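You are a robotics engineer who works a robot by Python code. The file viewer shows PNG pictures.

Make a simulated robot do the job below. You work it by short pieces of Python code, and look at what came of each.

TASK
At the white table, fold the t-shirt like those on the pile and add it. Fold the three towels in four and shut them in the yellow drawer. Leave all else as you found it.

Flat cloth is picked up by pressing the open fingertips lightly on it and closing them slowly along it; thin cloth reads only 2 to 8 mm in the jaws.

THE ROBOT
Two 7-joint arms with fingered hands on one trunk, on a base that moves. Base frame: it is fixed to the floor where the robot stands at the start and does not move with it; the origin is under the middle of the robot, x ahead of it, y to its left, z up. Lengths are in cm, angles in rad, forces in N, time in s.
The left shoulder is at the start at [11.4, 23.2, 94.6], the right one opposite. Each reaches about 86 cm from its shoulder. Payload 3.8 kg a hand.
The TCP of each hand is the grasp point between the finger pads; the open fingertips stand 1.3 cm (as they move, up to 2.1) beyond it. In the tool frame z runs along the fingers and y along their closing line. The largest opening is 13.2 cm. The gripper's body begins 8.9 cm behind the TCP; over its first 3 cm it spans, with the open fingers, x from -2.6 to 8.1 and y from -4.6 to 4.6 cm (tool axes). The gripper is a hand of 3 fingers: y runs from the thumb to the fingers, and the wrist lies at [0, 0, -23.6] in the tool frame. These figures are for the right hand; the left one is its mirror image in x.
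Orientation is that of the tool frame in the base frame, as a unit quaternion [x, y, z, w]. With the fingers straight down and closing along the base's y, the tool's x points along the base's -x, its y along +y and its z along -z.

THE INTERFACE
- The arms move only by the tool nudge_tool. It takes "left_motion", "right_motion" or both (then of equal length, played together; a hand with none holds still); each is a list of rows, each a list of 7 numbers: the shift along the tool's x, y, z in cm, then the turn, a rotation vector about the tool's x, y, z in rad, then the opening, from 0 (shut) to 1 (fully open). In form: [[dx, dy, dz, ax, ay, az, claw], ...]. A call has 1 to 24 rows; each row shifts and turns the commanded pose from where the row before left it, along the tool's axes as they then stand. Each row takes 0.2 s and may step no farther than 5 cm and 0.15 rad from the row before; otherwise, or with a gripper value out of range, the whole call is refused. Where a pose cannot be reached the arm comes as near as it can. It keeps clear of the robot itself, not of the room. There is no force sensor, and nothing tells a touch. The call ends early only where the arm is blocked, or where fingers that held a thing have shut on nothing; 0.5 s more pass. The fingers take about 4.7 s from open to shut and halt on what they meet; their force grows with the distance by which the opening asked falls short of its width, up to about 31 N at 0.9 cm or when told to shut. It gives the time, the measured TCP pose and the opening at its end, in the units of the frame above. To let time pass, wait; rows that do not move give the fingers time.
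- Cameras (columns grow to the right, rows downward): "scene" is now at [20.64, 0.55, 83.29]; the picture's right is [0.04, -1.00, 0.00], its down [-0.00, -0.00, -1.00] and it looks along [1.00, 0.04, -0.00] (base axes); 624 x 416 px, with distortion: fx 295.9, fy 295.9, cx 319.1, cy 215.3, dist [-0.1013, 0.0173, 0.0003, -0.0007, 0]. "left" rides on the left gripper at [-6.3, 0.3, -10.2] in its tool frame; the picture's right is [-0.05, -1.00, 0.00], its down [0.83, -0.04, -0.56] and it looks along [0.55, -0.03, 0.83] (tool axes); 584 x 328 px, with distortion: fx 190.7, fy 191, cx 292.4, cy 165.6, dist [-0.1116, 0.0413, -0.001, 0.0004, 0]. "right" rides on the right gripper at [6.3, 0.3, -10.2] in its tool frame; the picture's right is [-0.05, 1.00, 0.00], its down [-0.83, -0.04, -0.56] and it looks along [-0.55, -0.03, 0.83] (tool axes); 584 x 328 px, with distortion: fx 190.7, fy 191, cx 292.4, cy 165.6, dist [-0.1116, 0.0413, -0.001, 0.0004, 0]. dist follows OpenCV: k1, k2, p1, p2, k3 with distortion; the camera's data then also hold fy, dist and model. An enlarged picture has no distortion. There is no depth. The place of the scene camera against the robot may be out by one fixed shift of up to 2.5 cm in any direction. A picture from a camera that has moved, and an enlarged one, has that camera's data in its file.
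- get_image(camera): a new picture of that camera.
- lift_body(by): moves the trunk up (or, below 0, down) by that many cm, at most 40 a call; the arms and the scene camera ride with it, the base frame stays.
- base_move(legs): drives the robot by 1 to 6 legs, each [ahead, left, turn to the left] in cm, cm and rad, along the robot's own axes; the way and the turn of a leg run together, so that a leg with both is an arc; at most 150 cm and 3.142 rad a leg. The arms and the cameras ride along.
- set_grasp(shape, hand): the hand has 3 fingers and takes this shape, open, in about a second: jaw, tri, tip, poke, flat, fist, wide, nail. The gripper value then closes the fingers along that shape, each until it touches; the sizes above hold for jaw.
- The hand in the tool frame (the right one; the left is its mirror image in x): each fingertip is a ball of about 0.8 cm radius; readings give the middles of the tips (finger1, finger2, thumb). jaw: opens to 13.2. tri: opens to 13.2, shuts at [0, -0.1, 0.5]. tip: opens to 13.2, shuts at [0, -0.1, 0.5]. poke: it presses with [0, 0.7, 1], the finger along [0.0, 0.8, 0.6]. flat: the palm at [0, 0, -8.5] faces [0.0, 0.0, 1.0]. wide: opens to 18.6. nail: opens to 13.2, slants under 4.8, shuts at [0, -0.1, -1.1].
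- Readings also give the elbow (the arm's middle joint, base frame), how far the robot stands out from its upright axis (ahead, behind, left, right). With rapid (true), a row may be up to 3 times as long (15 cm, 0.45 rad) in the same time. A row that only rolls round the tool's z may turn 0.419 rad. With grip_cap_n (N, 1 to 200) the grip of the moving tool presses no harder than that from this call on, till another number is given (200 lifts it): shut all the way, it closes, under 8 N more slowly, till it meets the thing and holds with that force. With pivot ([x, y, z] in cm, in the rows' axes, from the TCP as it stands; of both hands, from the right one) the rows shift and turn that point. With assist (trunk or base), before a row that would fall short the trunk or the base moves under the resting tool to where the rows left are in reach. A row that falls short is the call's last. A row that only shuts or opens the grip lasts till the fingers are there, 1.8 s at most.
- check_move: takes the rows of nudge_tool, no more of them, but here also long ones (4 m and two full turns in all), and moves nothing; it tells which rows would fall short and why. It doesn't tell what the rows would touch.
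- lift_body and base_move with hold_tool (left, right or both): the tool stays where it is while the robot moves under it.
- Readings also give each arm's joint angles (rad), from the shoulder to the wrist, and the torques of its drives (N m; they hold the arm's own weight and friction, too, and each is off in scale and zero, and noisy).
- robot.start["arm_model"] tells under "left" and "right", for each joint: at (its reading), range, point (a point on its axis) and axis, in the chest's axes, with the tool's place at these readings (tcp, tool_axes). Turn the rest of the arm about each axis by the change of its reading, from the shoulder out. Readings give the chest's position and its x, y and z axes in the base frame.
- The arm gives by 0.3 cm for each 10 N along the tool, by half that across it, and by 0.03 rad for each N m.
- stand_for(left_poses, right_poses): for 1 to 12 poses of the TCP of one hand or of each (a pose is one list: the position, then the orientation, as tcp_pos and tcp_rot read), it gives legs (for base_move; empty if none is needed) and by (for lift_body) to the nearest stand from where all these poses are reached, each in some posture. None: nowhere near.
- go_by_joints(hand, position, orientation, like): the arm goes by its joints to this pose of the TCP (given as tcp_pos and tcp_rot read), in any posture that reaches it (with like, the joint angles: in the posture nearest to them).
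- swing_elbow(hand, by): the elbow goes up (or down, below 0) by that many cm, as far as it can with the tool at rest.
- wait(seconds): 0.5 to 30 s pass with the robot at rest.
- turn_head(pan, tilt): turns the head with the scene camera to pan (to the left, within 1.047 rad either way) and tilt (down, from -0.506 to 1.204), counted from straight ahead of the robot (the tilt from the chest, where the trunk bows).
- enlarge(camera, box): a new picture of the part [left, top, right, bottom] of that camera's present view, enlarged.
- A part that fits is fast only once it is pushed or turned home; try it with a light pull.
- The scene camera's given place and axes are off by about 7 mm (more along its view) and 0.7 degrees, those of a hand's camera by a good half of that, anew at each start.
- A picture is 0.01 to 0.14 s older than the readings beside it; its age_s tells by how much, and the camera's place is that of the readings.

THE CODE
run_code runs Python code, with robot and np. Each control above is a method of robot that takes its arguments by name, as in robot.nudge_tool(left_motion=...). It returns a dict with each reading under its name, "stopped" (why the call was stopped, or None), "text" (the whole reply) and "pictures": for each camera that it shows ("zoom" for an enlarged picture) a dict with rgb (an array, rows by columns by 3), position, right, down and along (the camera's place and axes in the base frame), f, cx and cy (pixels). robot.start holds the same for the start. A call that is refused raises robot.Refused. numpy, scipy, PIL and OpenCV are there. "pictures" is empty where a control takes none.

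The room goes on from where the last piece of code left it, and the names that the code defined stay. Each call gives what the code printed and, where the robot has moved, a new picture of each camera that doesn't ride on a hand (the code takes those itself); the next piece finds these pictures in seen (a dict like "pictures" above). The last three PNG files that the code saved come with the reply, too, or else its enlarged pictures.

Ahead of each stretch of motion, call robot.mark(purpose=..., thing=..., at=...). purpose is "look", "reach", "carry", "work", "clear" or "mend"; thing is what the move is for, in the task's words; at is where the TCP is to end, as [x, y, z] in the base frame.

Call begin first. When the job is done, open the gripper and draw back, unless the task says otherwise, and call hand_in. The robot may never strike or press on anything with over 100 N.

Request:
begin()

```text
The code runs in /workdir/runs/start0.
clock: 0.0
left_tcp_pos: [56.43, 23.83, 87.69]
left_tcp_rot: [-0.003, 1.0, 0.001, 0.004]
left_width: 13.18
left_shape: jaw
left_fingertips: [[-1.23, 7.41, 0.47], [1.23, 7.35, 0.47], [-0.01, -7.55, 0.41]]
left_joint angles: [2.506, 1.316, -1.524, 1.583, -1.223, 1.707, -0.75]
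left_joint torques: [13.35, 1.12, 6.22, -1.77, -0.05, 0.09, -0.04]
left_elbow: [34.1, 43.22, 106.11]
right_tcp_pos: [39.26, -20.01, 87.92]
right_tcp_rot: [0.002, 1.0, -0.004, -0.002]
right_width: 13.18
right_shape: jaw
right_fingertips: [[1.24, 7.3, 0.46], [-1.2, 7.43, 0.51], [0.02, -7.53, 0.47]]
right_joint angles: [2.525, 1.51, -1.319, 2.225, 2.105, -1.705, -0.255]
right_joint torques: [9.84, 0.07, 4.74, -3.0, 0.13, -0.05, 0.01]
right_elbow: [29.31, -47.51, 106.3]
trunk travel left (down, up): [-23.1, 25.1]
robot x, y, heading: [-0.14, -0.11, 0.0]
stands out: [65.0, 30.0, 51.0, 54.0]
chest position: [6.76, 0.0, 93.72]
chest axes: [[0.8049, 0.0, -0.5934], [0.0, 1.0, 0.0], [0.5934, 0.0, 0.8049]]
head pan, tilt: [0.044, 0.002]
at 0 s; pictures: scene
```

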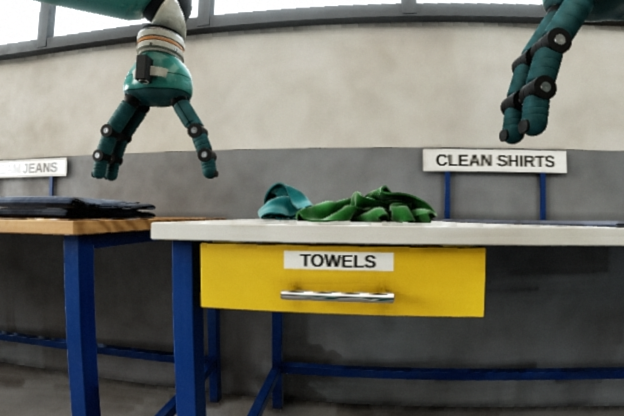

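```python
import json
from PIL import Image
s=robot.start
print(s.keys())
print(s['text'] if 'text' in s else '')
print(json.dumps(s['arm_model'],default=str))
for c in ['left','right']:
    r=robot.get_image(camera=c)
    p=r['pictures'][c]
    Image.fromarray(p['rgb']).save(f'{c}.png')
    print({k:v for k,v in p.items() if k!='rgb'})
print({k:v for k,v in s['pictures']['scene'].items() if k!='rgb'})
```

```text
dict_keys(['stopped', 'text', 'clock', 'left_tcp_pos', 'left_tcp_rot', 'left_width', 'left_shape', 'left_fingertips', 'left_joint angles', 'left_joint torques', 'left_elbow', 'right_tcp_pos', 'right_tcp_rot', 'right_width', 'right_shape', 'right_fingertips', 'right_joint angles', 'right_joint torques', 'right_elbow', 'trunk travel left (down, up)', 'robot x, y, heading', 'stands out', 'chest position', 'chest axes', 'head pan, tilt', 'pictures', 'arm_model'])
clock: 0.0
left_tcp_pos: [56.43, 23.83, 87.69]
left_tcp_rot: [-0.003, 1.0, 0.001, 0.004]
left_width: 13.18
left_shape: jaw
left_fingertips: [[-1.23, 7.41, 0.47], [1.23, 7.35, 0.47], [-0.01, -7.55, 0.41]]
left_joint angles: [2.506, 1.316, -1.524, 1.583, -1.223, 1.707, -0.75]
left_joint torques: [13.35, 1.12, 6.22, -1.77, -0.05, 0.09, -0.04]
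left_elbow: [34.1, 43.22, 106.11]
right_tcp_pos: [39.26, -20.01, 87.92]
right_tcp_rot: [0.002, 1.0, -0.004, -0.002]
right_width: 13.18
right_shape: jaw
right_fingertips: [[1.24, 7.3, 0.46], [-1.2, 7.43, 0.51], [0.02, -7.53, 0.47]]
right_joint angles: [2.525, 1.51, -1.319, 2.225, 2.105, -1.705, -0.255]
right_joint torques: [9.84, 0.07, 4.74, -3.0, 0.13, -0.05, 0.01]
right_elbow: [29.31, -47.51, 106.3]
trunk travel left (down, up): [-23.1, 25.1]
robot x, y, heading: [-0.14, -0.11, 0.0]
stands out: [65.0, 30.0, 51.0, 54.0]
chest position: [6.76, 0.0, 93.72]
chest axes: [[0.8049, 0.0, -0.5934], [0.0, 1.0, 0.0], [0.5934, 0.0, 0.8049]]
head pan, tilt: [0.044, 0.002]
{"left": {"at": [2.50559, 1.3165, -1.52315, 1.58371, -1.22295, 1.70746, -0.75067], "range": [[-1.15192, 2.96706], [-0.40143, 2.56563], [-2.56563, 2.56563], [0.03491, 2.51327], [-2.86234, 2.86234], [-2.00713, 2.00713], [-3.00197, 3.00197]], "point": [[2.0, 17.39, 0.0], [3.21, 23.2, 3.52], [6.24, 29.85, 9.86], [14.67, 43.25, 26.21], [20.02, 38.38, 33.08], [29.37, 23.78, 43.52], [32.67, 23.79, 39.12]], "axis": [[0.0, -0.9553, -0.2955], [-0.8044, -0.1756, 0.5675], [-0.3127, -0.6871, -0.6558], [0.8275, 0.1418, -0.5432], [-0.4622, 0.7214, -0.5158], [0.5817, 0.6856, 0.4376], [-0.6001, -0.0014, 0.7999]], "slides": [false, false, false, false, false, false, false], "tcp": [43.55, 23.82, 24.61], "tool_axes": [[-0.7999, -0.0048, -0.6001], [-0.0047, 1.0, -0.0017], [0.6001, 0.0014, -0.7999]]}, "right": {"at": [2.52497, 1.51023, -1.31877, 2.22599, 2.10557, -1.70501, -0.25464], "range": [[-1.15192, 2.96706], [-0.40143, 2.56563], [-2.56563, 2.56563], [0.03491, 2.51327], [-2.86234, 2.86234], [-2.00713, 2.00713], [-3.00197, 3.00197]], "point": [[2.0, -17.39, 0.0], [3.18, -23.2, 3.54], [5.15, -31.02, 8.87], [10.71, -47.54, 23.51], [13.0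, -39.25, 28.56], [15.63, -19.85, 33.68], [18.88, -19.88, 29.25]], "axis": [[0.0, -0.9553, 0.2955], [0.8158, -0.1709, -0.5525], [0.204, -0.8089, 0.5514], [-0.9249, 0.0253, 0.3793], [0.13, 0.9586, 0.2533], [0.7787, -0.2568, 0.5724], [0.5908, -0.0067, -0.8068]], "slides": [false, false, false, false, false, false, false], "tcp": [29.6, -20.01, 14.62], "tool_axes": [[-0.8068, 0.005, -0.5909], [0.008, 1.0, -0.0024], [0.5908, -0.0067, -0.8068]]}}
{'position': array([62.78, 24.19, 97.97]), 'right': array([ 0.0567, -0.9984, -0.0013]), 'down': array([-0.8353, -0.0482,  0.5476]), 'along': array([-0.5468, -0.0299, -0.8367]), 'f': 190.7, 'cx': 292.4, 'cy': 165.6, 'fy': 191.0, 'dist': array([-0.1116,  0.0413, -0.001 ,  0.0004,  0.    ]), 'model': 'radial', 'age_s': 0.031}
{'position': array([ 32.92, -19.57,  98.16]), 'right': array([ 0.057 ,  0.9984, -0.0063]), 'down': array([ 0.8317, -0.044 ,  0.5534]), 'along': array([ 0.5522, -0.0368, -0.8329]), 'f': 190.7, 'cx': 292.4, 'cy': 165.6, 'fy': 191.0, 'dist': array([-0.1116,  0.0413, -0.001 ,  0.0004,  0.    ]), 'model': 'radial', 'age_s': 0.022}
{'position': array([20.64,  0.55, 83.29]), 'right': array([ 0.0445, -0.999 ,  0.    ]), 'down': array([-2.4e-03, -1.0e-04, -1.0e+00]), 'along': array([ 0.999 ,  0.0445, -0.0024]), 'f': 295.9, 'cx': 319.1, 'cy': 215.3, 'fy': 295.9, 'dist': array([-0.1013,  0.0173,  0.0003, -0.0007,  0.    ]), 'model': 'radial', 'age_s': 0.028}
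at 0 s; pictures: left.png, right.png
```

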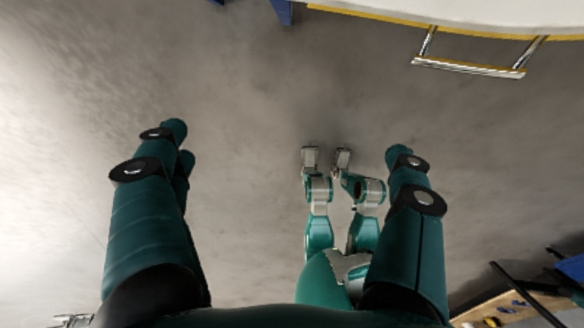

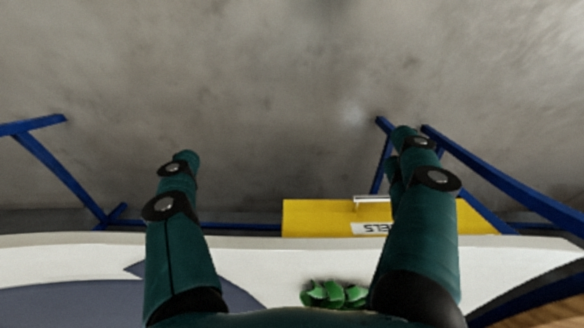

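```python
robot.mark(purpose="look",thing="white table",at=[39.3,-20,113])
r=robot.lift_body(by=25)
print(r['text'])
r=robot.turn_head(pan=-0.25,tilt=0.4)
print(r['text'])
print(r['pictures'].keys())
```

```text
clock: 3.6
left_tcp_pos: [56.53, 23.79, 112.42]
left_tcp_rot: [-0.003, 1.0, -0.001, 0.002]
left_width: 13.18
left_shape: jaw
left_fingertips: [[-1.23, 7.41, 0.47], [1.23, 7.35, 0.47], [-0.01, -7.55, 0.41]]
left_joint angles: [1.785, 0.915, -1.211, 1.082, -1.429, 1.819, -0.988]
left_joint torques: [17.37, 5.43, 5.53, -0.39, -0.07, 0.12, 0.02]
left_elbow: [30.78, 37.1, 128.3]
right_tcp_pos: [39.34, -19.98, 112.75]
right_tcp_rot: [0.003, 1.0, -0.003, -0.005]
right_width: 13.18
right_shape: jaw
right_fingertips: [[1.24, 7.3, 0.46], [-1.2, 7.43, 0.51], [0.02, -7.53, 0.47]]
right_joint angles: [1.616, 1.159, -0.915, 1.908, 1.885, -1.89, -0.386]
right_joint torques: [13.71, 5.05, 5.43, -1.7, 0.03, -0.01, -0.02]
right_elbow: [26.2, -44.69, 126.51]
trunk travel left (down, up): [-48.1, 0.1]
robot x, y, heading: [-0.12, -0.11, 0.0]
stands out: [65.0, 28.0, 44.0, 52.0]
chest position: [-1.7, 0.01, 118.33]
chest axes: [[0.9924, 0.0, -0.1229], [0.0, 1.0, -0.0001], [0.1229, 0.0001, 0.9924]]
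head pan, tilt: [0.044, 0.002]
clock: 4.9
left_tcp_pos: [56.41, 23.76, 112.58]
left_tcp_rot: [-0.002, 1.0, -0.001, 0.003]
left_width: 13.18
left_shape: jaw
left_fingertips: [[-1.23, 7.41, 0.47], [1.23, 7.35, 0.47], [-0.01, -7.55, 0.41]]
left_joint angles: [1.787, 0.918, -1.21, 1.089, -1.429, 1.817, -0.984]
left_joint torques: [17.21, 5.4, 5.53, -0.5, -0.05, 0.1, -0.04]
left_elbow: [30.69, 37.2, 128.28]
right_tcp_pos: [39.29, -20.0, 112.86]
right_tcp_rot: [0.002, 1.0, -0.003, -0.003]
right_width: 13.18
right_shape: jaw
right_fingertips: [[1.24, 7.3, 0.46], [-1.2, 7.43, 0.51], [0.02, -7.53, 0.47]]
right_joint angles: [1.618, 1.161, -0.913, 1.909, 1.885, -1.89, -0.384]
right_joint torques: [14.15, 4.96, 5.9, -1.45, 0.12, -0.1, 0.01]
right_elbow: [26.2, -44.69, 126.51]
trunk travel left (down, up): [-48.1, 0.1]
robot x, y, heading: [-0.14, -0.11, 0.0]
stands out: [65.0, 28.0, 44.0, 52.0]
chest position: [-1.75, 0.0, 118.3]
chest axes: [[0.9924, 0.0, -0.1229], [0.0, 1.0, 0.0], [0.1229, 0.0, 0.9924]]
head pan, tilt: [-0.251, 0.4]
dict_keys([])
at 5 s; pictures: scene
```

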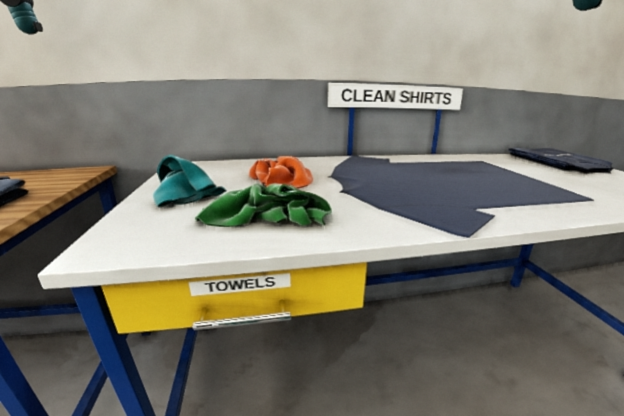

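```python
import cv2, pickle
from scipy.spatial.transform import Rotation as Rot
np.set_printoptions(precision=2,suppress=True,linewidth=160)
def Kof(p):
    return np.array([[p['f'],0,p['cx']],[0,p.get('fy',p['f']),p['cy']],[0,0,1.]])
def Dof(p):
    return np.array(p['dist'],float) if 'dist' in p and p['dist'] is not None else np.zeros(5)
def Rcam(p):
    return np.stack([p['right'],p['down'],p['along']],1)
def ray(p,uv):
    uv=np.array(uv,float).reshape(-1,1,2)
    n=cv2.undistortPointsIter(uv,Kof(p),Dof(p),None,None,(cv2.TERM_CRITERIA_COUNT|cv2.TERM_CRITERIA_EPS,100,1e-9)).reshape(-1,2)
    d=np.c_[n,np.ones(len(n))]@Rcam(p).T
    return d/np.linalg.norm(d,axis=1,keepdims=True)
def onz(p,uv,z):
    d=ray(p,uv); o=np.array(p['position'])
    t=(z-o[2])/d[:,2]
    return o+d*t[:,None]
def proj(p,P):
    P=np.array(P,float).reshape(-1,3)
    c=(P-np.array(p['position']))@Rcam(p)
    uv,_=cv2.projectPoints(c,np.zeros(3),np.zeros(3),Kof(p),Dof(p))
    return uv.reshape(-1,2)
def tri(obs):
    A=np.zeros((3,3));b=np.zeros(3);L=[]
    for p,uv in obs:
        d=ray(p,uv)[0];o=np.array(p['position']);M=np.eye(3)-np.outer(d,d);A+=M;b+=M@o;L.append((M,o))
    X=np.linalg.solve(A,b)
    return X,[float(np.linalg.norm(M@(X-o))) for M,o in L]
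def snap(c='scene'):
    return robot.get_image(camera=c)['pictures'][c]
def save(p,name,s=1):
    im=p['rgb'] if isinstance(p,dict) else p
    if s!=1: im=cv2.resize(im,None,fx=s,fy=s,interpolation=cv2.INTER_CUBIC)
    Image.fromarray(im).save(name)
def zoom(box,c='scene'):
    return robot.enlarge(camera=c,box=[int(b) for b in box])['pictures']['zoom']
P0=s['pictures']['scene']
P1=seen['scene']
print({k:v for k,v in P1.items() if k!='rgb'})
z1=zoom([130,130,350,250]); save(z1,'z1.png')
z2=zoom([480,120,624,216]); save(z2,'z2.png')
print(z1['rgb'].shape,{k:v for k,v in z1.items() if k!='rgb'})
save(P1,'p1.png',2)
print(tri([(P0,(151,223)),(P1,(38,274))]))
print(tri([(P0,(485,249)),(P1,(367,263))]))
print(tri([(P0,(485,317)),(P1,(363,307))]))
print(tri([(P0,(423,149)),(P1,(328,82))]))
```

```text
{'position': array([ 22.75,  -3.05, 106.63]), 'right': array([-0.25, -0.97,  0.  ]), 'down': array([-0.38,  0.1 , -0.92]), 'along': array([ 0.89, -0.23, -0.39]), 'f': 295.9, 'cx': 319.1, 'cy': 215.3, 'fy': 295.9, 'dist': array([-0.1 ,  0.02,  0.  , -0.  ,  0.  ]), 'model': 'radial', 'age_s': 0.044}
(414, 624, 3) {'position': array([ 22.75,  -3.05, 106.63]), 'right': array([-0.25, -0.97,  0.  ]), 'down': array([-0.38,  0.1 , -0.92]), 'along': array([ 0.89, -0.23, -0.39]), 'f': 802.9, 'cx': 539.1, 'cy': 279.6, 'age_s': 0.044}
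(array([67.59, 30.83, 81.86]), [0.12472101558983976, 0.12472101558981803])
(array([ 64.66, -22.58,  78.11]), [0.10351793390966628, 0.10351793390967191])
(array([ 65.08, -22.89,  67.6 ]), [0.07515802050230029, 0.07515802050230513])
(array([143.28, -37.4 , 110.56]), [0.15469968607264356, 0.1546996860726409])
at 5 s; pictures: z1.png, z2.png, p1.png
```

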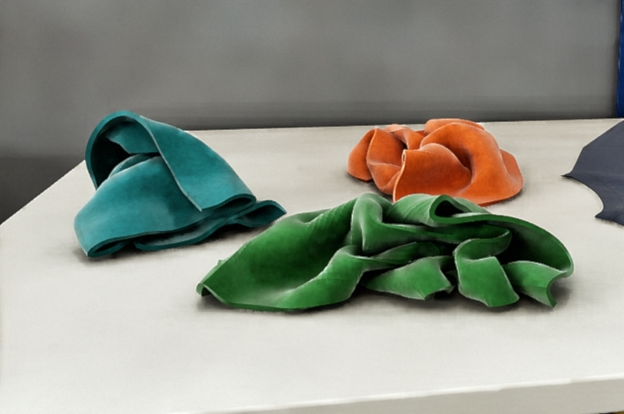

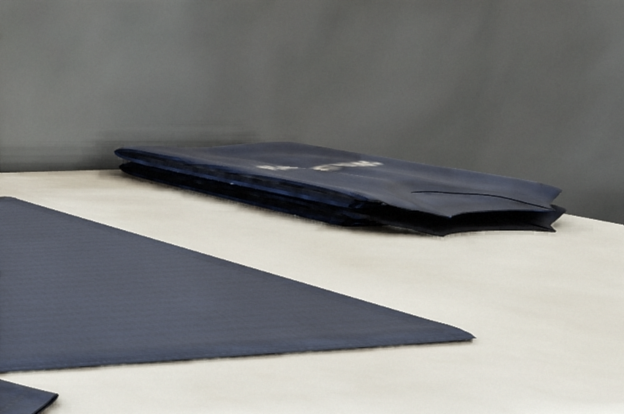

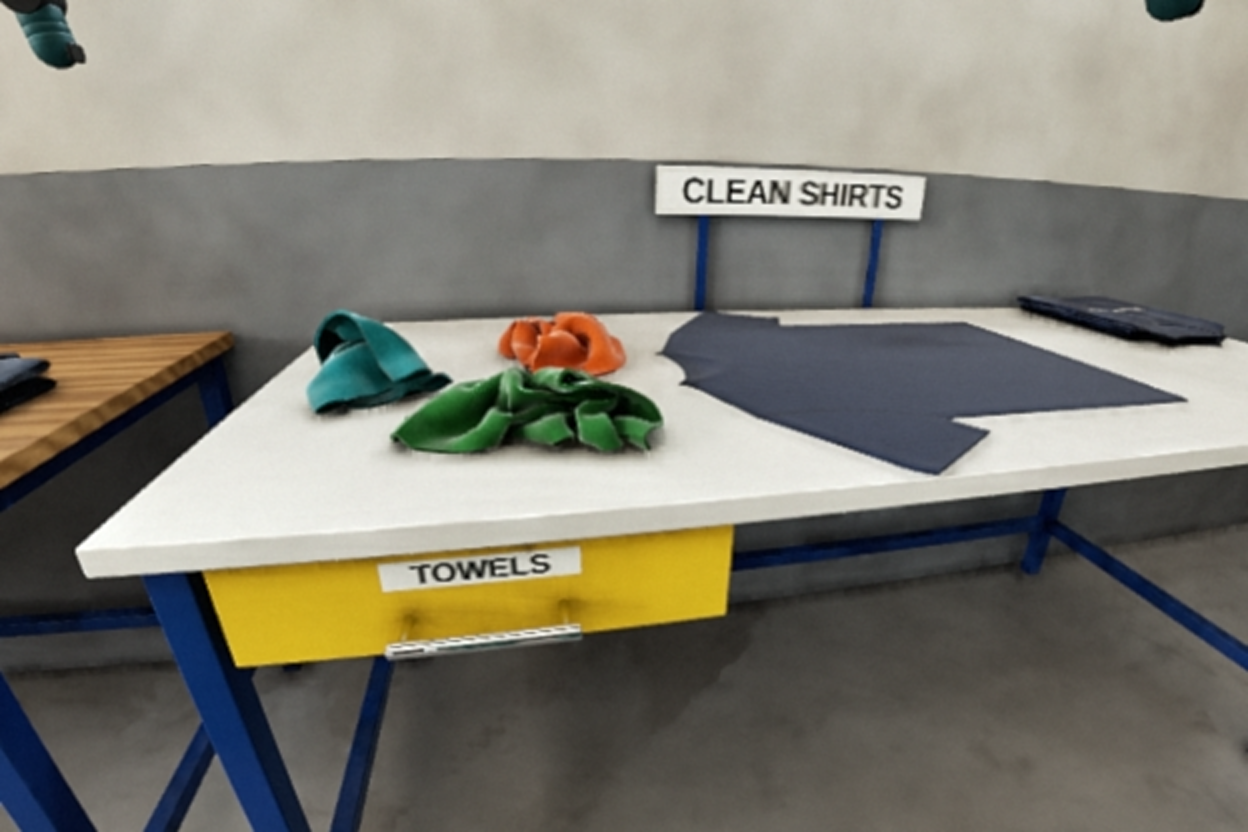

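```python
ZT=81.8
def bev(p,x0,x1,y0,y1,z=None,s=6,grid=10,name=None):
    # top view: up = +x, left = +y
    z=ZT if z is None else z
    H=int((x1-x0)*s);W=int((y1-y0)*s)
    xs=x1-(np.arange(H)+.5)/s; ys=y1-(np.arange(W)+.5)/s
    X,Y=np.meshgrid(xs,ys,indexing='ij')
    P=np.stack([X,Y,np.full_like(X,z)],-1).reshape(-1,3)
    c=(P-np.array(p['position']))@Rcam(p)
    zz=np.maximum(c[:,2],1e-3); x=c[:,0]/zz;y=c[:,1]/zz;r2=x*x+y*y
    k1,k2,p1,p2,k3=Dof(p);K=Kof(p)
    f=1+k1*r2+k2*r2*r2+k3*r2**3
    u=K[0,0]*(x*f+2*p1*x*y+p2*(r2+2*x*x))+K[0,2]; v=K[1,1]*(y*f+p1*(r2+2*y*y)+2*p2*x*y)+K[1,2]
    bad=(c[:,2]<1)|(r2>6); u[bad]=-99;v[bad]=-99
    im=cv2.remap(p['rgb'],u.reshape(H,W).astype(np.float32),v.reshape(H,W).astype(np.float32),cv2.INTER_CUBIC)
    im=np.ascontiguousarray(im)
    if grid:
        ov=im.copy()
        for gx in np.arange(np.ceil(x0/grid)*grid,x1,grid):
            r_=int((x1-gx)*s);cv2.line(ov,(0,r_),(W,r_),(255,0,0),1)
        for gy in np.arange(np.ceil(y0/grid)*grid,y1,grid):
            c_=int((y1-gy)*s);cv2.line(ov,(c_,0),(c_,H),(255,0,0),1)
        im=cv2.addWeighted(im,.72,ov,.28,0)
        for gx in np.arange(np.ceil(x0/grid)*grid,x1,grid):
            cv2.putText(im,f'{gx:.0f}',(2,int((x1-gx)*s)-2),0,.4,(255,0,255),1)
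        for gy in np.arange(np.ceil(y0/grid)*grid,y1,grid):
            cv2.putText(im,f'{gy:.0f}',(int((y1-gy)*s)+2,11),0,.4,(255,0,255),1)
    if name: save(im,name)
    return im
bev(P1,50,160,-160,50,name='b1.png')
PR=snap('right');PL=snap('left')
save(PR,'r.png',2)
bev(PR,50,160,-160,50,name='b2.png')
```

```text
at 5 s; pictures: b1.png, r.png, b2.png
```

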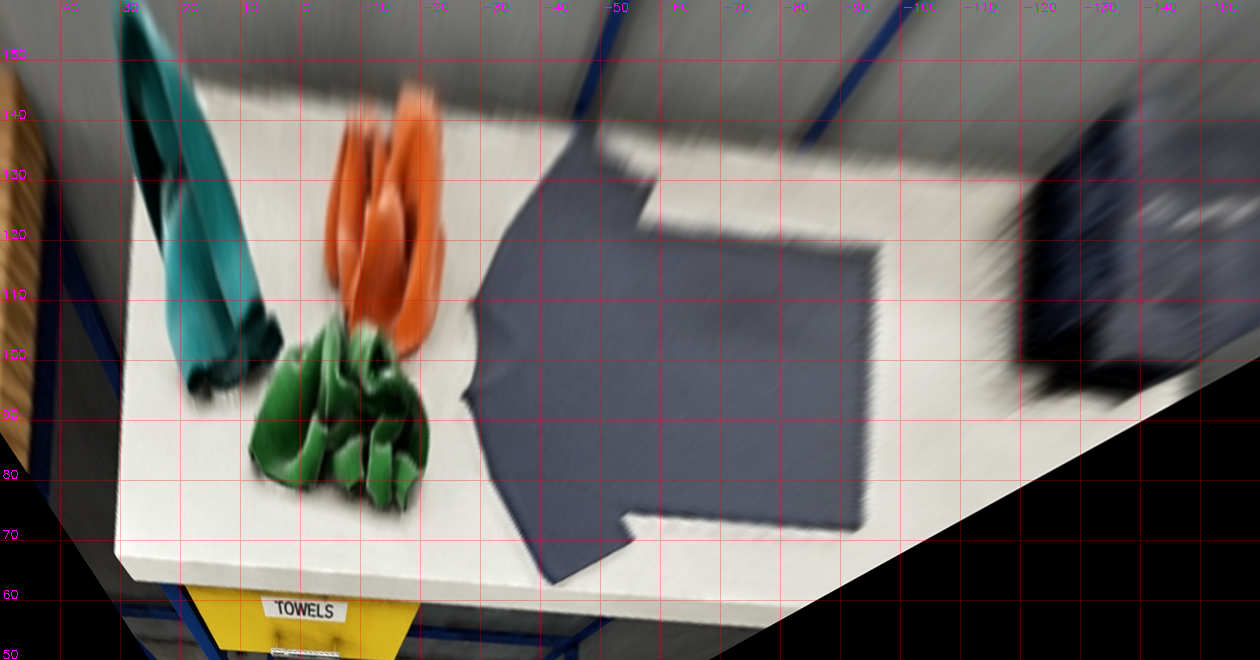

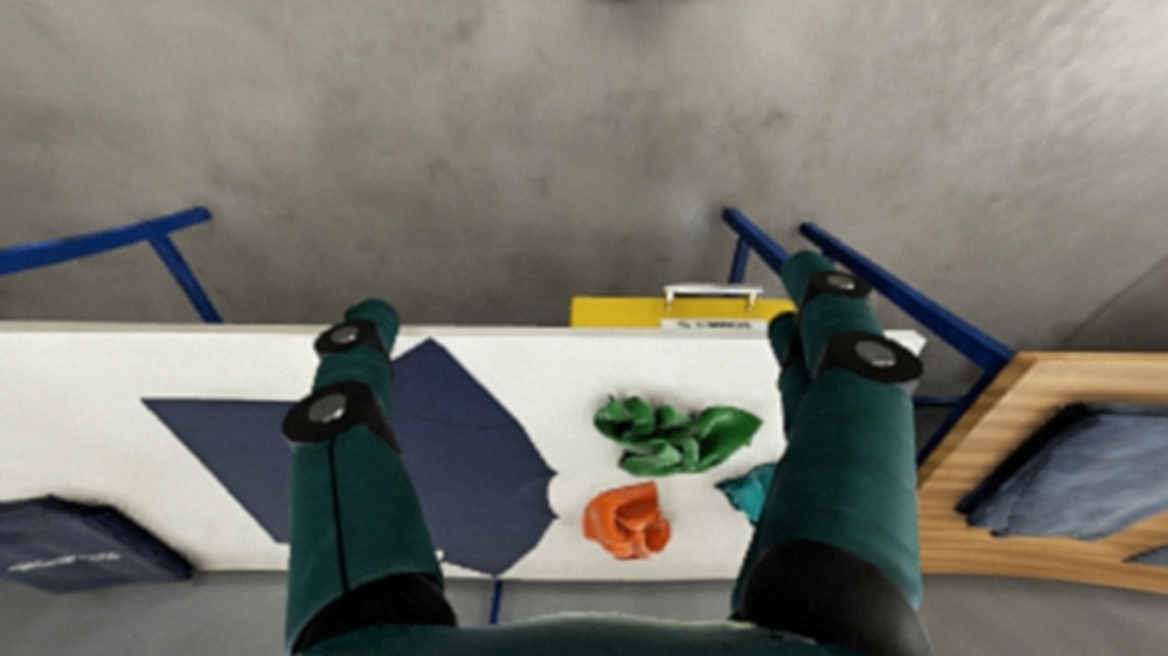

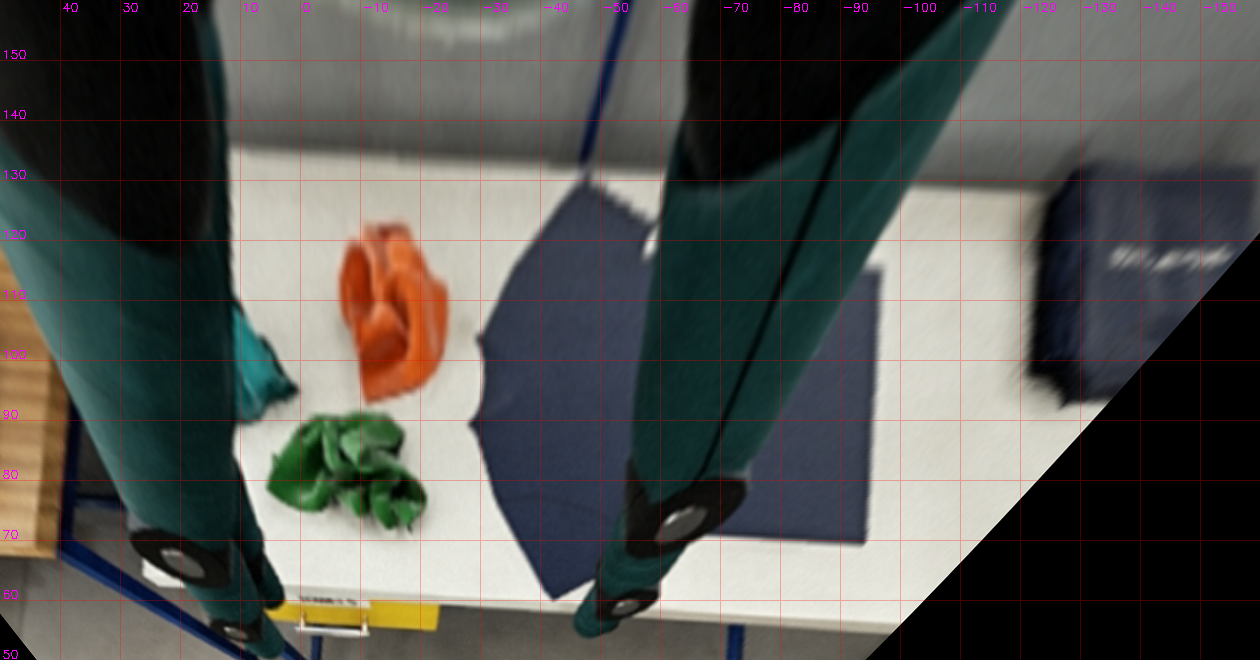

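```python
PR0=p
PL0=dict(rgb=np.array(Image.open('left.png')),position=np.array([62.78,24.19,97.97]),right=np.array([0.0567,-0.9984,-0.0013]),down=np.array([-0.8353,-0.0482,0.5476]),along=np.array([-0.5468,-0.0299,-0.8367]),f=190.7,fy=191.,cx=292.4,cy=165.6,dist=PR['dist'])
def crop(p,box,s,name=None,step=10):
    x0,y0,x1,y1=box
    im=p['rgb'][y0:y1,x0:x1]
    im=np.ascontiguousarray(cv2.resize(im,None,fx=s,fy=s,interpolation=cv2.INTER_CUBIC))
    for gx in range(int(np.ceil(x0/step)*step),x1,step):
        c=int((gx-x0+.5)*s); cv2.line(im,(c,0),(c,6),(255,0,0),1)
        if gx%(2*step)==0: cv2.putText(im,str(gx),(c-10,18),0,.38,(255,0,0),1)
    for gy in range(int(np.ceil(y0/step)*step),y1,step):
        c=int((gy-y0+.5)*s); cv2.line(im,(0,c),(6,c),(255,0,0),1)
        if gy%(2*step)==0: cv2.putText(im,str(gy),(8,c+4),0,.38,(255,0,0),1)
    if name: save(im,name)
    return im
crop(PR0,(100,170,420,328),4,'a.png')
crop(PR,(60,130,400,310),4,'b.png')
save(PL,'c.png',2)
```

```text
at 5 s; pictures: a.png, b.png, c.png
```

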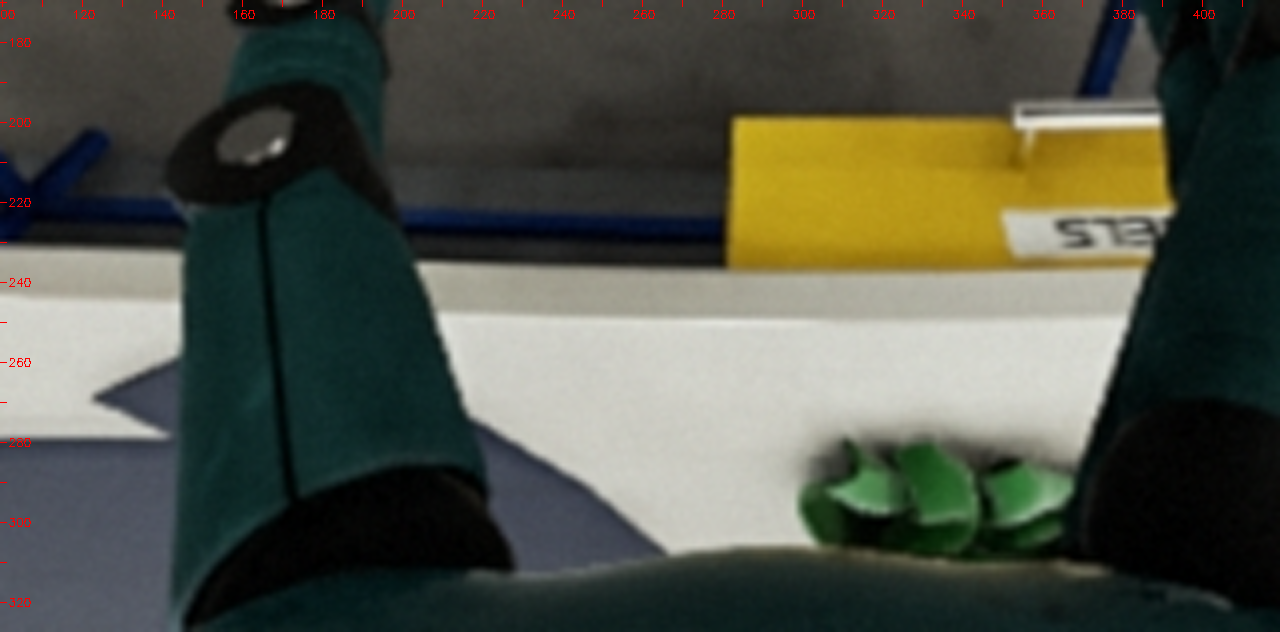

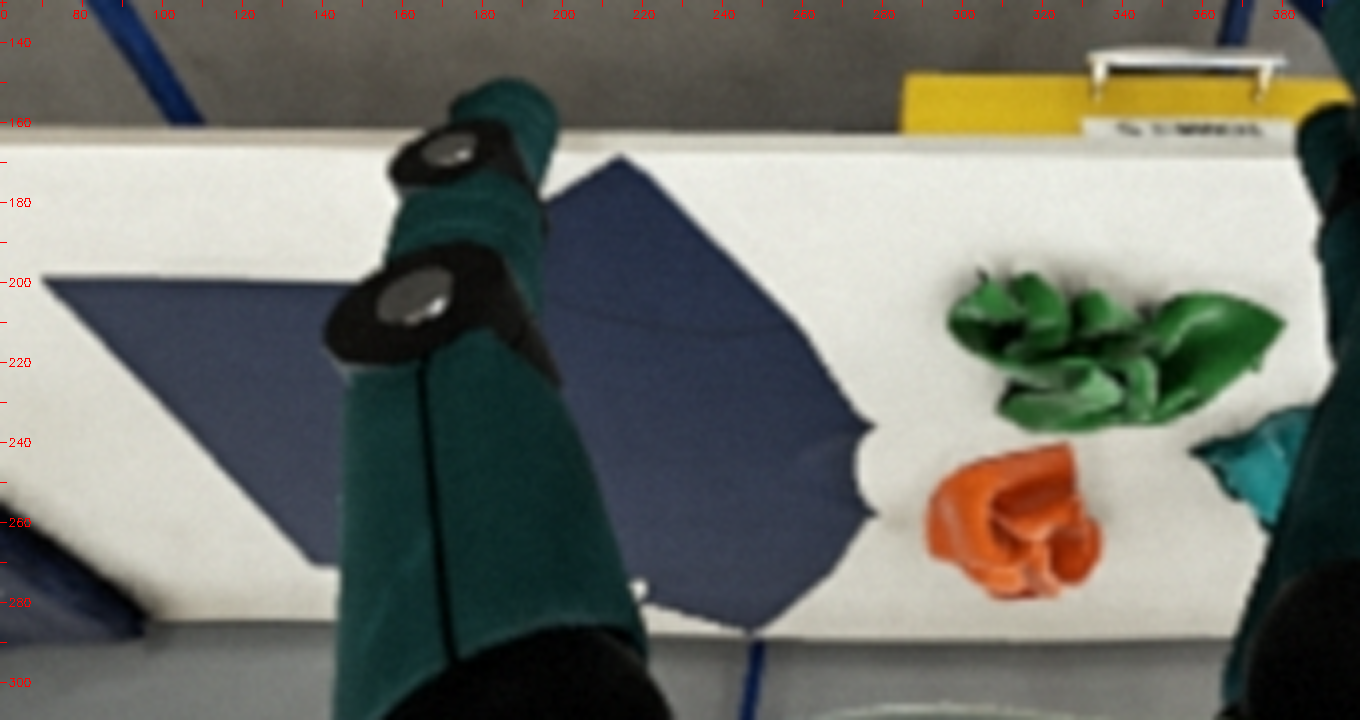

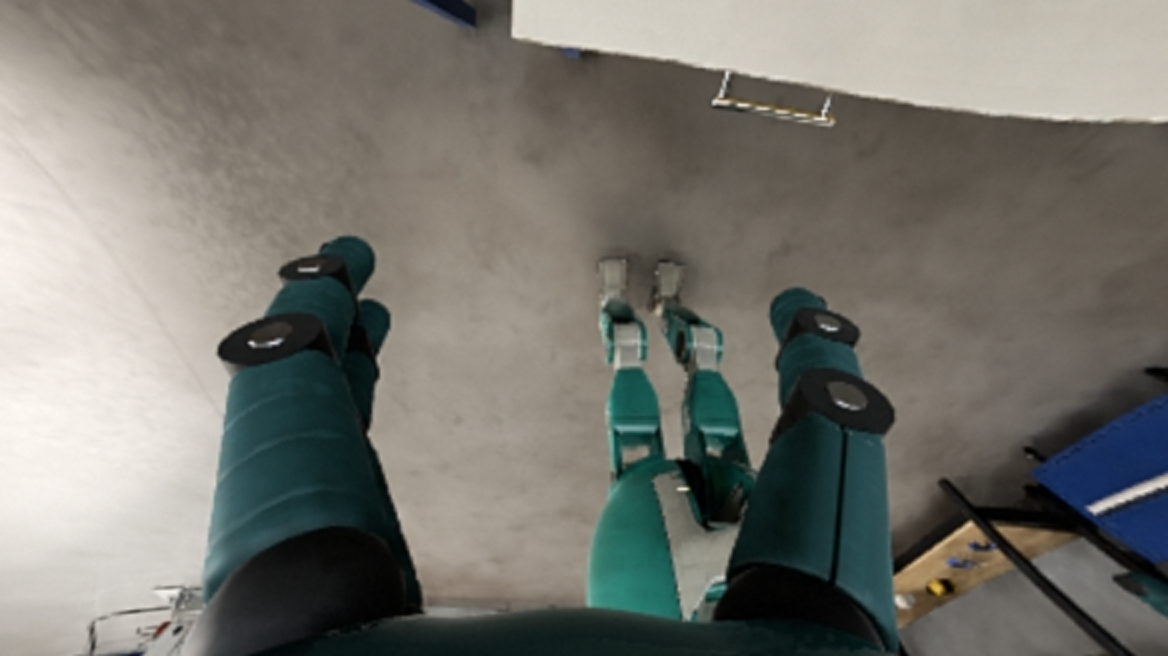

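```python
from scipy.optimize import least_squares
cams={'P0':(P0,'s'),'P1':(P1,'s'),'PR0':(PR0,'r'),'PR':(PR,'r'),'PL0':(PL0,'l'),'PL':(PL,'l')}
feat={'dr':dict(P0=(484.5,317),P1=(363,307),PR0=(282.5,199),PR=(285.5,148)),
'hr':dict(P0=(394,297.5),P1=(290,316),PR0=(353,198),PR=(332,144),PL0=(523,73),PL=(416.5,60)),
'hl':dict(P0=(281,295),P1=(193.5,326),PR=(380,145),PL0=(413,62),PL=(356.5,51)),
'tip':dict(P1=(468.5,237),PR=(214.5,168)),
'slc':dict(P1=(495,215.5),PR0=(122.5,269)),
'hem':dict(P1=(593.5,199.5),PR=(70,199)),
'hemf':dict(P1=(483,161),PR=(137,270)),
'cn':dict(P1=(341,191.5),PR=(278,236)),
'cf':dict(P1=(329,176),PR=(278.5,258)),
'tc':dict(P0=(151,223),P1=(38,274),PL=(256,18.5))}
for k,o in feat.items():
    print(k,tri([(cams[c][0],uv) for c,uv in o.items()]), '| hands', tri([(cams[c][0],uv) for c,uv in o.items() if c not in('P0','P1')]) if sum(c not in('P0','P1') for c in o)>1 else '')
def adj(p,dp,dr):
    q=dict(p);R=Rcam(p)@Rot.from_rotvec(dr).as_matrix()
    q['position']=np.array(p['position'])+dp;q['right'],q['down'],q['along']=R.T
    return q
names=list(feat)
X0=np.array([tri([(cams[c][0],uv) for c,uv in feat[k].items()])[0] for k in names])
def res(v):
    cp={'s':v[0:6],'r':v[6:12],'l':v[12:18]};zt=v[18];X=v[19:].reshape(-1,3);out=[]
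    for i,k in enumerate(names):
        for c,uv in feat[k].items():
            p_,t=cams[c];out+=list((proj(adj(p_,cp[t][:3],cp[t][3:]),X[i])[0]-uv)/0.8)
        if k in('tip','slc','hem','hemf'): out.append((X[i,2]-zt-0.3)/0.15)
        if k=='tc': out.append((X[i,2]-zt)/0.1)
    out+=list(v[0:3]/1.5)+list(v[3:6]/0.009)+list(v[6:9]/.4)+list(v[9:12]/.007)+list(v[12:15]/.4)+list(v[15:18]/.007)
    return out
sol=least_squares(res,np.r_[np.zeros(18),81,X0.ravel()])
print(sol.cost);print(np.round(sol.x[:19],3).tolist())
for k,x in zip(names,sol.x[19:].reshape(-1,3)):print(k,x)
```

```text
dr (array([ 63.15, -23.02,  67.8 ]), [1.051201949020023, 1.384898987641721, 1.2733779384336337, 1.1473720339234799]) | hands (array([ 63.22, -23.89,  66.1 ]), [0.11056126047999582, 0.11056126047999365])
hr (array([61.57, -8.29, 70.27]), [1.4542554932559917, 1.145092147327894, 1.3299658064485942, 1.3179860429900407, 0.4015808309278533, 0.7678708716886838]) | hands (array([61.56, -8.73, 68.72]), [0.29243181120290573, 0.36332334163123237, 0.49168258798768033, 0.458160129887217])
hl (array([62.4 ,  7.78, 70.88]), [0.8595403417408229, 0.9152858731472386, 1.8998542681636745, 0.5662459321116116, 0.7560293824780555]) | hands (array([62.39,  7.28, 68.36]), [0.20816959880087837, 0.4497249156005904, 0.5257239673652369])
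tip (array([ 59.84, -41.  ,  82.92]), [1.0004885649167692, 1.0004885649167687]) | hands 
slc (array([ 98.67, -88.04,  65.63]), [0.8529848115034177, 0.8529848115034031]) | hands 
hem (array([ 69.25, -91.3 ,  82.76]), [1.2278478422730221, 1.2278478422730217]) | hands 
hemf (array([114.53, -95.04,  82.3 ]), [1.5700632530020624, 1.5700632530020335]) | hands 
cn (array([ 89.3 , -26.99,  82.71]), [1.3129226094662974, 1.3129226094662887]) | hands 
cf (array([103.5 , -28.13,  82.77]), [1.4887097997452847, 1.4887097997452672]) | hands 
tc (array([66.88, 30.54, 82.03]), [0.12959954883216585, 0.3372942202657269, 0.3334740636271597]) | hands 
13.67486800863148
[-0.722, 0.308, -1.491, -0.003, 0.005, -0.007, 0.165, 0.197, 0.447, -0.003, 0.015, -0.005, -0.113, -0.219, -0.341, -0.009, -0.002, 0.011, 80.102]
dr [ 63.99 -22.86  66.21]
hr [60.96 -8.03 70.1 ]
hl [61.69  7.81 70.16]
tip [ 61.54 -42.19  80.41]
slc [ 68.89 -55.61  80.42]
hem [ 71.61 -95.13  80.38]
hemf [118.19 -97.68  80.38]
cn [ 92.52 -27.19  80.35]
cf [107.56 -28.32  80.41]
tc [66.41 30.51 80.11]
at 5 s; pictures: none, as the robot has not moved
```

```python
ZT=80.1
zb=zoom([250,110,430,328],'left'); save(zb,'a.png',1.5)
print(zb['rgb'].shape)
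for uv in [(305,129),(334,131),(311,165),(352,170),(312,230),(335,230),(345,245),(296,280)]:
    d=ray(PL,uv)[0];o=PL['position']
    print(uv,[ (o+d*(z-o[2])/d[2]).round(1).tolist() for z in (0,40,70,80,90)])
down=[0,1,0,0]
for x in (90,100,110,120):
    print(x,robot.stand_for(left_poses=[[x,-35,81]+down],right_poses=[[x,-92,81]+down])['text'])
```

```text
(327, 584, 3)
(305, 129) [[12.7, 12.5, 0.0], [29.0, 16.3, 40.0], [41.2, 19.1, 70.0], [45.3, 20.1, 80.0], [49.4, 21.0, 90.0]]
(334, 131) [[12.4, -7.8, 0.0], [28.8, 2.6, 40.0], [41.1, 10.4, 70.0], [45.2, 13.0, 80.0], [49.3, 15.6, 90.0]]
(311, 165) [[-16.5, 5.1, 0.0], [9.3, 11.3, 40.0], [28.7, 16.0, 70.0], [35.1, 17.5, 80.0], [41.6, 19.1, 90.0]]
(352, 170) [[-19.4, -27.9, 0.0], [7.4, -11.0, 40.0], [27.4, 1.8, 70.0], [34.1, 6.0, 80.0], [40.8, 10.2, 90.0]]
(312, 230) [[-94.2, -4.7, 0.0], [-43.1, 4.7, 40.0], [-4.8, 11.8, 70.0], [8.0, 14.1, 80.0], [20.8, 16.5, 90.0]]
(335, 230) [[-93.4, -28.1, -0.0], [-42.6, -11.1, 40.0], [-4.4, 1.7, 70.0], [8.3, 5.9, 80.0], [21.0, 10.2, 90.0]]
(345, 245) [[-119.1, -44.4, 0.0], [-59.9, -22.1, 40.0], [-15.5, -5.3, 70.0], [-0.7, 0.3, 80.0], [14.1, 5.8, 90.0]]
(296, 280) [[-202.9, 4.1, 0.0], [-116.4, 10.7, 40.0], [-51.5, 15.6, 70.0], [-29.9, 17.2, 80.0], [-8.3, 18.8, 90.0]]
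90 legs: [[45.0, -37.5, 0.0]]
by: -10.0
100 legs: [[52.5, -37.5, 0.0]]
by: -10.0
110 legs: [[52.5, -60.0, 0.0]]
by: -10.0
120 legs: None
by: None
at 5 s; pictures: scene, a.png
```

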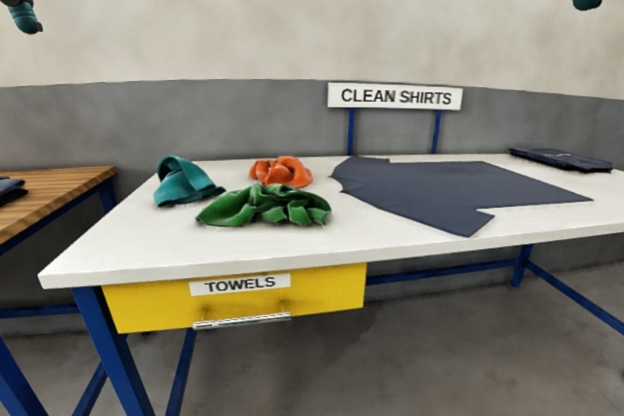

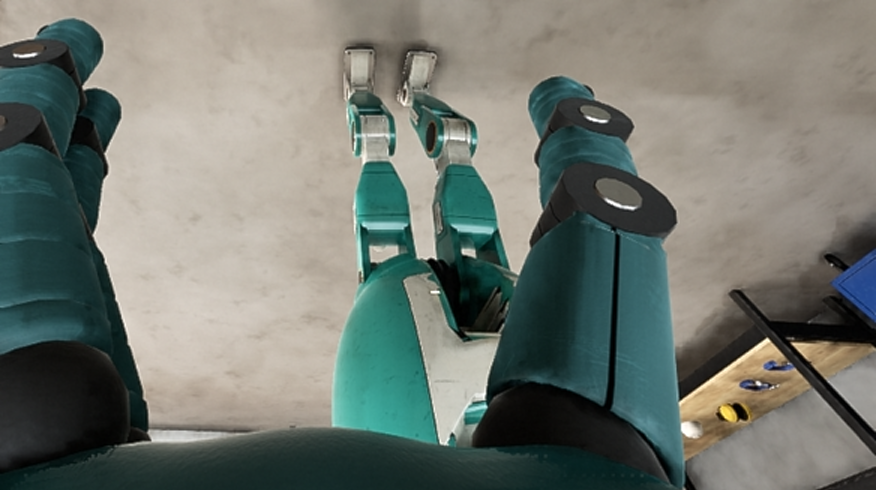

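```python
CAL={'scene':sol.x[0:6].copy(),'right':np.zeros(6),'left':np.zeros(6)}
def cal(p,c):
    return adj(p,CAL[c][:3],CAL[c][3:])
A1=cal(P1,'scene');AR=adj(PR,sol.x[6:9],sol.x[9:12]);AL=adj(PL,sol.x[12:15],sol.x[15:18])
bev(A1,50,150,-170,40,name='b1.png');bev(AR,50,150,-170,40,name='b2.png')
print(onz(AR,[(62,165.5),(100,165.7),(250,166.8),(380,168.3),(100,284.5),(300,289)],ZT))
print(onz(A1,[(38,274),(468.5,238.5),(620,223)],ZT))
```

```text
[[  58.73  -87.93   80.1 ]
 [  59.29  -77.11   80.1 ]
 [  61.77  -32.21   80.1 ]
 [  64.08    4.22   80.1 ]
 [ 132.38 -125.61   80.1 ]
 [ 138.74  -20.11   80.1 ]]
[[ 66.54  30.48  80.1 ]
 [ 61.58 -42.28  80.1 ]
 [ 58.46 -84.22  80.1 ]]
at 5 s; pictures: b1.png, b2.png
```

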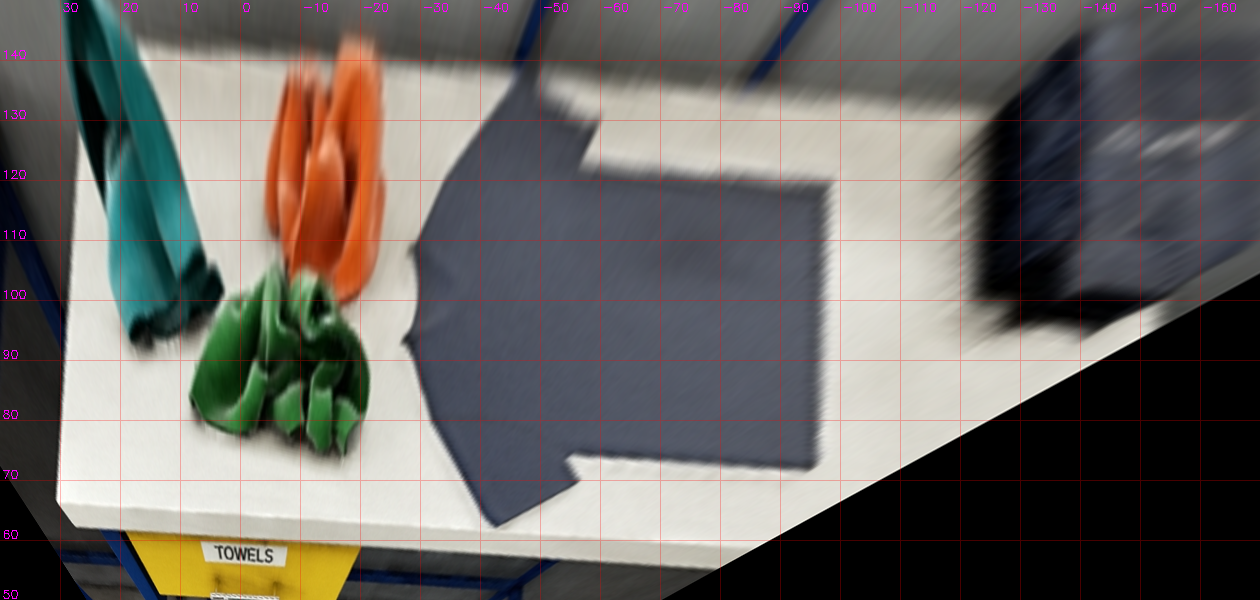

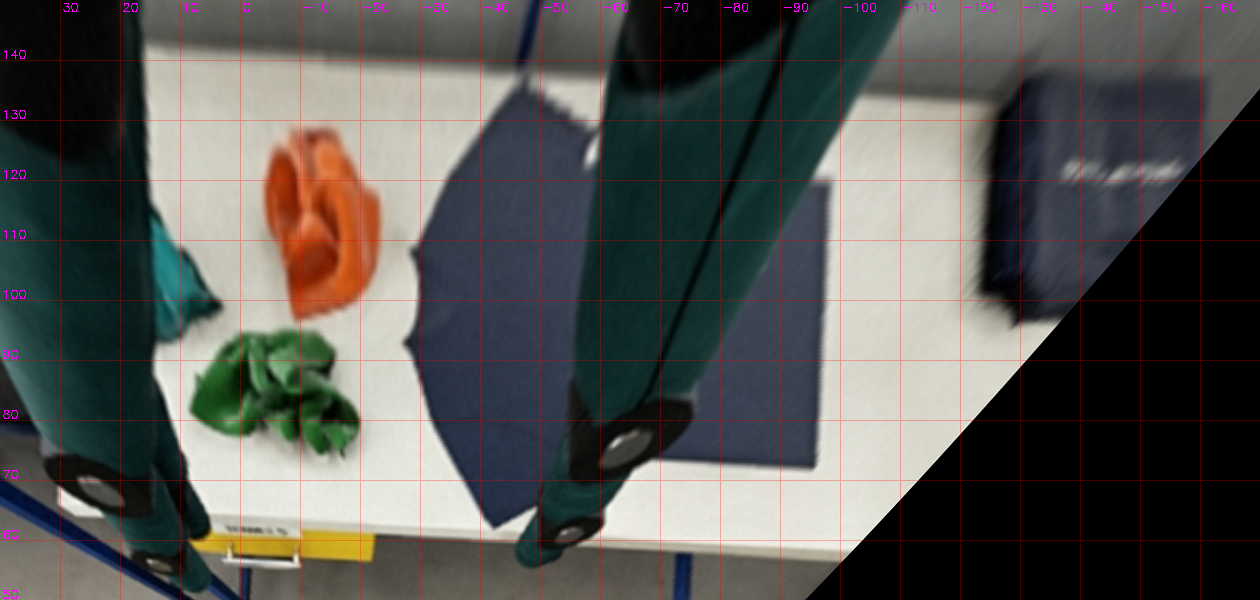

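```python
AM=s['arm_model']
def fk(h,q):
    m=AM[h];R=np.eye(3);t=np.zeros(3);pts=[]
    for i in range(7):
        a=np.array(m['axis'][i]);p_=np.array(m['point'][i]);pts.append(R@p_+t)
        Ri=Rot.from_rotvec(a/np.linalg.norm(a)*(q[i]-m['at'][i])).as_matrix()
        t=t+R@(p_-Ri@p_);R=R@Ri
    return R@np.array(m['tcp'])+t, R@np.array(m['tool_axes']).T, np.array(pts)
rr=robot.get_image(camera='scene')
print(rr.keys())
for h in('left','right'):
    C=np.array(r['chest axes']).T;cp=np.array(r['chest position'])
    x,R,pts=fk(h,r[h+'_joint angles']);print(C@x+cp,r[h+'_tcp_pos'],Rot.from_matrix(C@R).as_quat(),pts@C.T+cp)
def chest(l):  # l: 0 top .. -25
    f=-l/25;th=0.123+f*(0.635-0.123)
    return np.array([-1.75+8.5*f,0,118.3+l]),Rot.from_rotvec([0,th,0]).as_matrix()
def ik(h,P,R,ch,q0=None):
    cp,C=ch;Pc=C.T@(np.array(P)-cp);Rc=C.T@R;rg=np.array(AM[h]['range'])
    q0=np.array(r[h+'_joint angles'] if q0 is None else q0)
    def f(q):
        x,Rr,_=fk(h,q);return np.r_[x-Pc,30*Rot.from_matrix(Rc.T@Rr).as_rotvec(),0.05*(q-q0)]
    so=least_squares(f,np.clip(q0,rg[:,0]+.06,rg[:,1]-.06),bounds=(rg[:,0]+.05,rg[:,1]-.05),max_nfev=40)
    return so.x,np.linalg.norm(so.fun[:6])
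RD=Rot.from_quat([0,1,0,0]).as_matrix()
def Rz(a): return Rot.from_rotvec([0,0,a]).as_matrix()
for l in(0,-6,-12,-18):
  for yaw in(0,-np.pi/2,np.pi/2):
    print(l,round(yaw,1),[ (x,round(ik('left',[x,22,81.5],Rz(yaw)@RD,chest(l))[1],1)) for x in(15,25,45,55,60,64,68)])
```

```text
dict_keys(['stopped', 'text', 'taken', 'pictures'])
[ 56.43  23.73 112.5 ] [56.41, 23.76, 112.58] [-0.  1. -0.  0.] [[  0.23  17.39 118.05]
 [  2.51  23.56 120.16]
 [ 10.55  28.41 122.46]
 [ 30.72  37.18 128.29]
 [ 39.95  34.6  131.07]
 [ 56.3   23.79 136.13]
 [ 56.33  23.78 130.63]]
[ 39.3  -19.99 112.82] [39.29, -20.0, 112.86] [ 0.  1. -0. -0.] [[  0.23 -17.39 118.05]
 [  2.51 -23.66 119.83]
 [  9.05 -30.58 121.49]
 [ 26.18 -44.72 126.49]
 [ 32.14 -37.66 130.27]
 [ 39.48 -19.85 136.45]
 [ 39.44 -19.88 130.95]]
0 0 [(15, np.float64(5.8)), (25, np.float64(0.0)), (45, np.float64(0.0)), (55, np.float64(0.0)), (60, np.float64(0.0)), (64, np.float64(0.7)), (68, np.float64(3.8))]
0 -1.6 [(15, np.float64(5.8)), (25, np.float64(0.0)), (45, np.float64(0.0)), (55, np.float64(0.0)), (60, np.float64(0.0)), (64, np.float64(0.8)), (68, np.float64(3.9))]
0 1.6 [(15, np.float64(5.8)), (25, np.float64(0.0)), (45, np.float64(0.0)), (55, np.float64(0.0)), (60, np.float64(0.0)), (64, np.float64(0.7)), (68, np.float64(3.8))]
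-6 0 [(15, np.float64(10.2)), (25, np.float64(2.9)), (45, np.float64(0.0)), (55, np.float64(0.0)), (60, np.float64(0.0)), (64, np.float64(0.0)), (68, np.float64(1.2))]
-6 -1.6 [(15, np.float64(10.3)), (25, np.float64(2.9)), (45, np.float64(0.0)), (55, np.float64(0.0)), (60, np.float64(0.0)), (64, np.float64(0.0)), (68, np.float64(1.3))]
-6 1.6 [(15, np.float64(10.2)), (25, np.float64(2.9)), (45, np.float64(0.0)), (55, np.float64(0.0)), (60, np.float64(0.0)), (64, np.float64(0.0)), (68, np.float64(1.2))]
-12 0 [(15, np.float64(13.5)), (25, np.float64(5.7)), (45, np.float64(0.0)), (55, np.float64(0.0)), (60, np.float64(0.0)), (64, np.float64(0.0)), (68, np.float64(0.0))]
-12 -1.6 [(15, np.float64(13.5)), (25, np.float64(5.7)), (45, np.float64(0.0)), (55, np.float64(0.0)), (60, np.float64(0.0)), (64, np.float64(0.0)), (68, np.float64(0.0))]
-12 1.6 [(15, np.float64(13.5)), (25, np.float64(5.7)), (45, np.float64(0.0)), (55, np.float64(0.0)), (60, np.float64(0.0)), (64, np.float64(0.0)), (68, np.float64(0.0))]
-18 0 [(15, np.float64(15.1)), (25, np.float64(7.2)), (45, np.float64(0.0)), (55, np.float64(0.0)), (60, np.float64(0.0)), (64, np.float64(0.0)), (68, np.float64(0.0))]
-18 -1.6 [(15, np.float64(15.1)), (25, np.float64(7.2)), (45, np.float64(0.0)), (55, np.float64(0.0)), (60, np.float64(0.0)), (64, np.float64(0.0)), (68, np.float64(0.0))]
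-18 1.6 [(15, np.float64(15.1)), (25, np.float64(7.2)), (45, np.float64(0.0)), (55, np.float64(0.0)), (60, np.float64(0.0)), (64, np.float64(0.0)), (68, np.float64(0.0))]
at 5 s; pictures: none, as the robot has not moved
```

```python
TH=-0.06;T0=np.array([66.2,30.5,0.]);RT=Rz(TH)
def W(u,v,z=0.): return T0+RT@np.array([u,v,z])
def TU(P): return (np.array(P)-T0)@RT
ST={}
def upd(r_):
    ST.update({k:v for k,v in r_.items() if k not in('pictures',)})
    if r_.get('stopped'): print('STOPPED:',r_['stopped'])
    return r_
upd(r)
def leg_to(x,y,h,frm=None):
    bx,by,bh=ST['robot x, y, heading'] if frm is None else frm
    d=Rz(-bh)[:2,:2]@np.array([x-bx,y-by]);t=(h-bh+np.pi)%(2*np.pi)-np.pi
    if abs(t)>1e-4:
        V=np.array([[np.sin(t),-(1-np.cos(t))],[1-np.cos(t),np.sin(t)]])/t;d=np.linalg.solve(V,d)
    return [float(d[0]),float(d[1]),float(t)]
def show():
    for h in('left','right'):
        print(h,'T',TU(ST[h+'_tcp_pos']),'rot',ST[h+'_tcp_rot'],'w',ST[h+'_width'],'q',ST[h+'_joint angles'])
    b=ST['robot x, y, heading'];print('base',b,TU([b[0],b[1],0]),'trunk',ST['trunk travel left (down, up)'],'clock',ST['clock'])
def cal(p,c):
    dp=CAL[c][:3]
    if c=='scene': dp=Rz(ST['robot x, y, heading'][2])@dp
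    else: dp=Rcam(p)@dp
    q=adj(p,dp,CAL[c][3:])
    # into table frame
    q['position']=TU(q['position'])
    for k in('right','down','along'): q[k]=np.array(q[k])@RT
    return q
def look(c='scene'): return cal(snap(c),c)
def zm(box,c='scene'): return cal(zoom(box,c),c)
b=W(-37.5,-99)
robot.mark(purpose="reach",thing="t-shirt",at=[79,-46,112])
upd(robot.base_move(legs=[leg_to(b[0],b[1],TH)]))
upd(robot.turn_head(pan=-0.4,tilt=0.45))
show()
S2=look();R2=look('right');L2=look('left')
save(R2,'r.png',2)
bev(S2,-10,90,-230,-40,name='b1.png');bev(R2,-10,90,-230,-40,name='b2.png')
```

```text
left T [ 19.15 -74.34 112.7 ] rot [0.019, 1.0, -0.001, 0.004] w 13.18 q [1.789, 0.92, -1.21, 1.089, -1.429, 1.819, -0.984]
right T [   2.74 -118.41  112.92] rot [0.024, 1.0, -0.003, -0.003] w 13.18 q [1.62, 1.162, -0.913, 1.909, 1.885, -1.89, -0.382]
base [23.28, -66.47, -0.044] [-37.03 -99.37   0.  ] trunk [-48.1, 0.0] clock 12.5
at 13 s; pictures: scene, r.png, b1.png, b2.png
```

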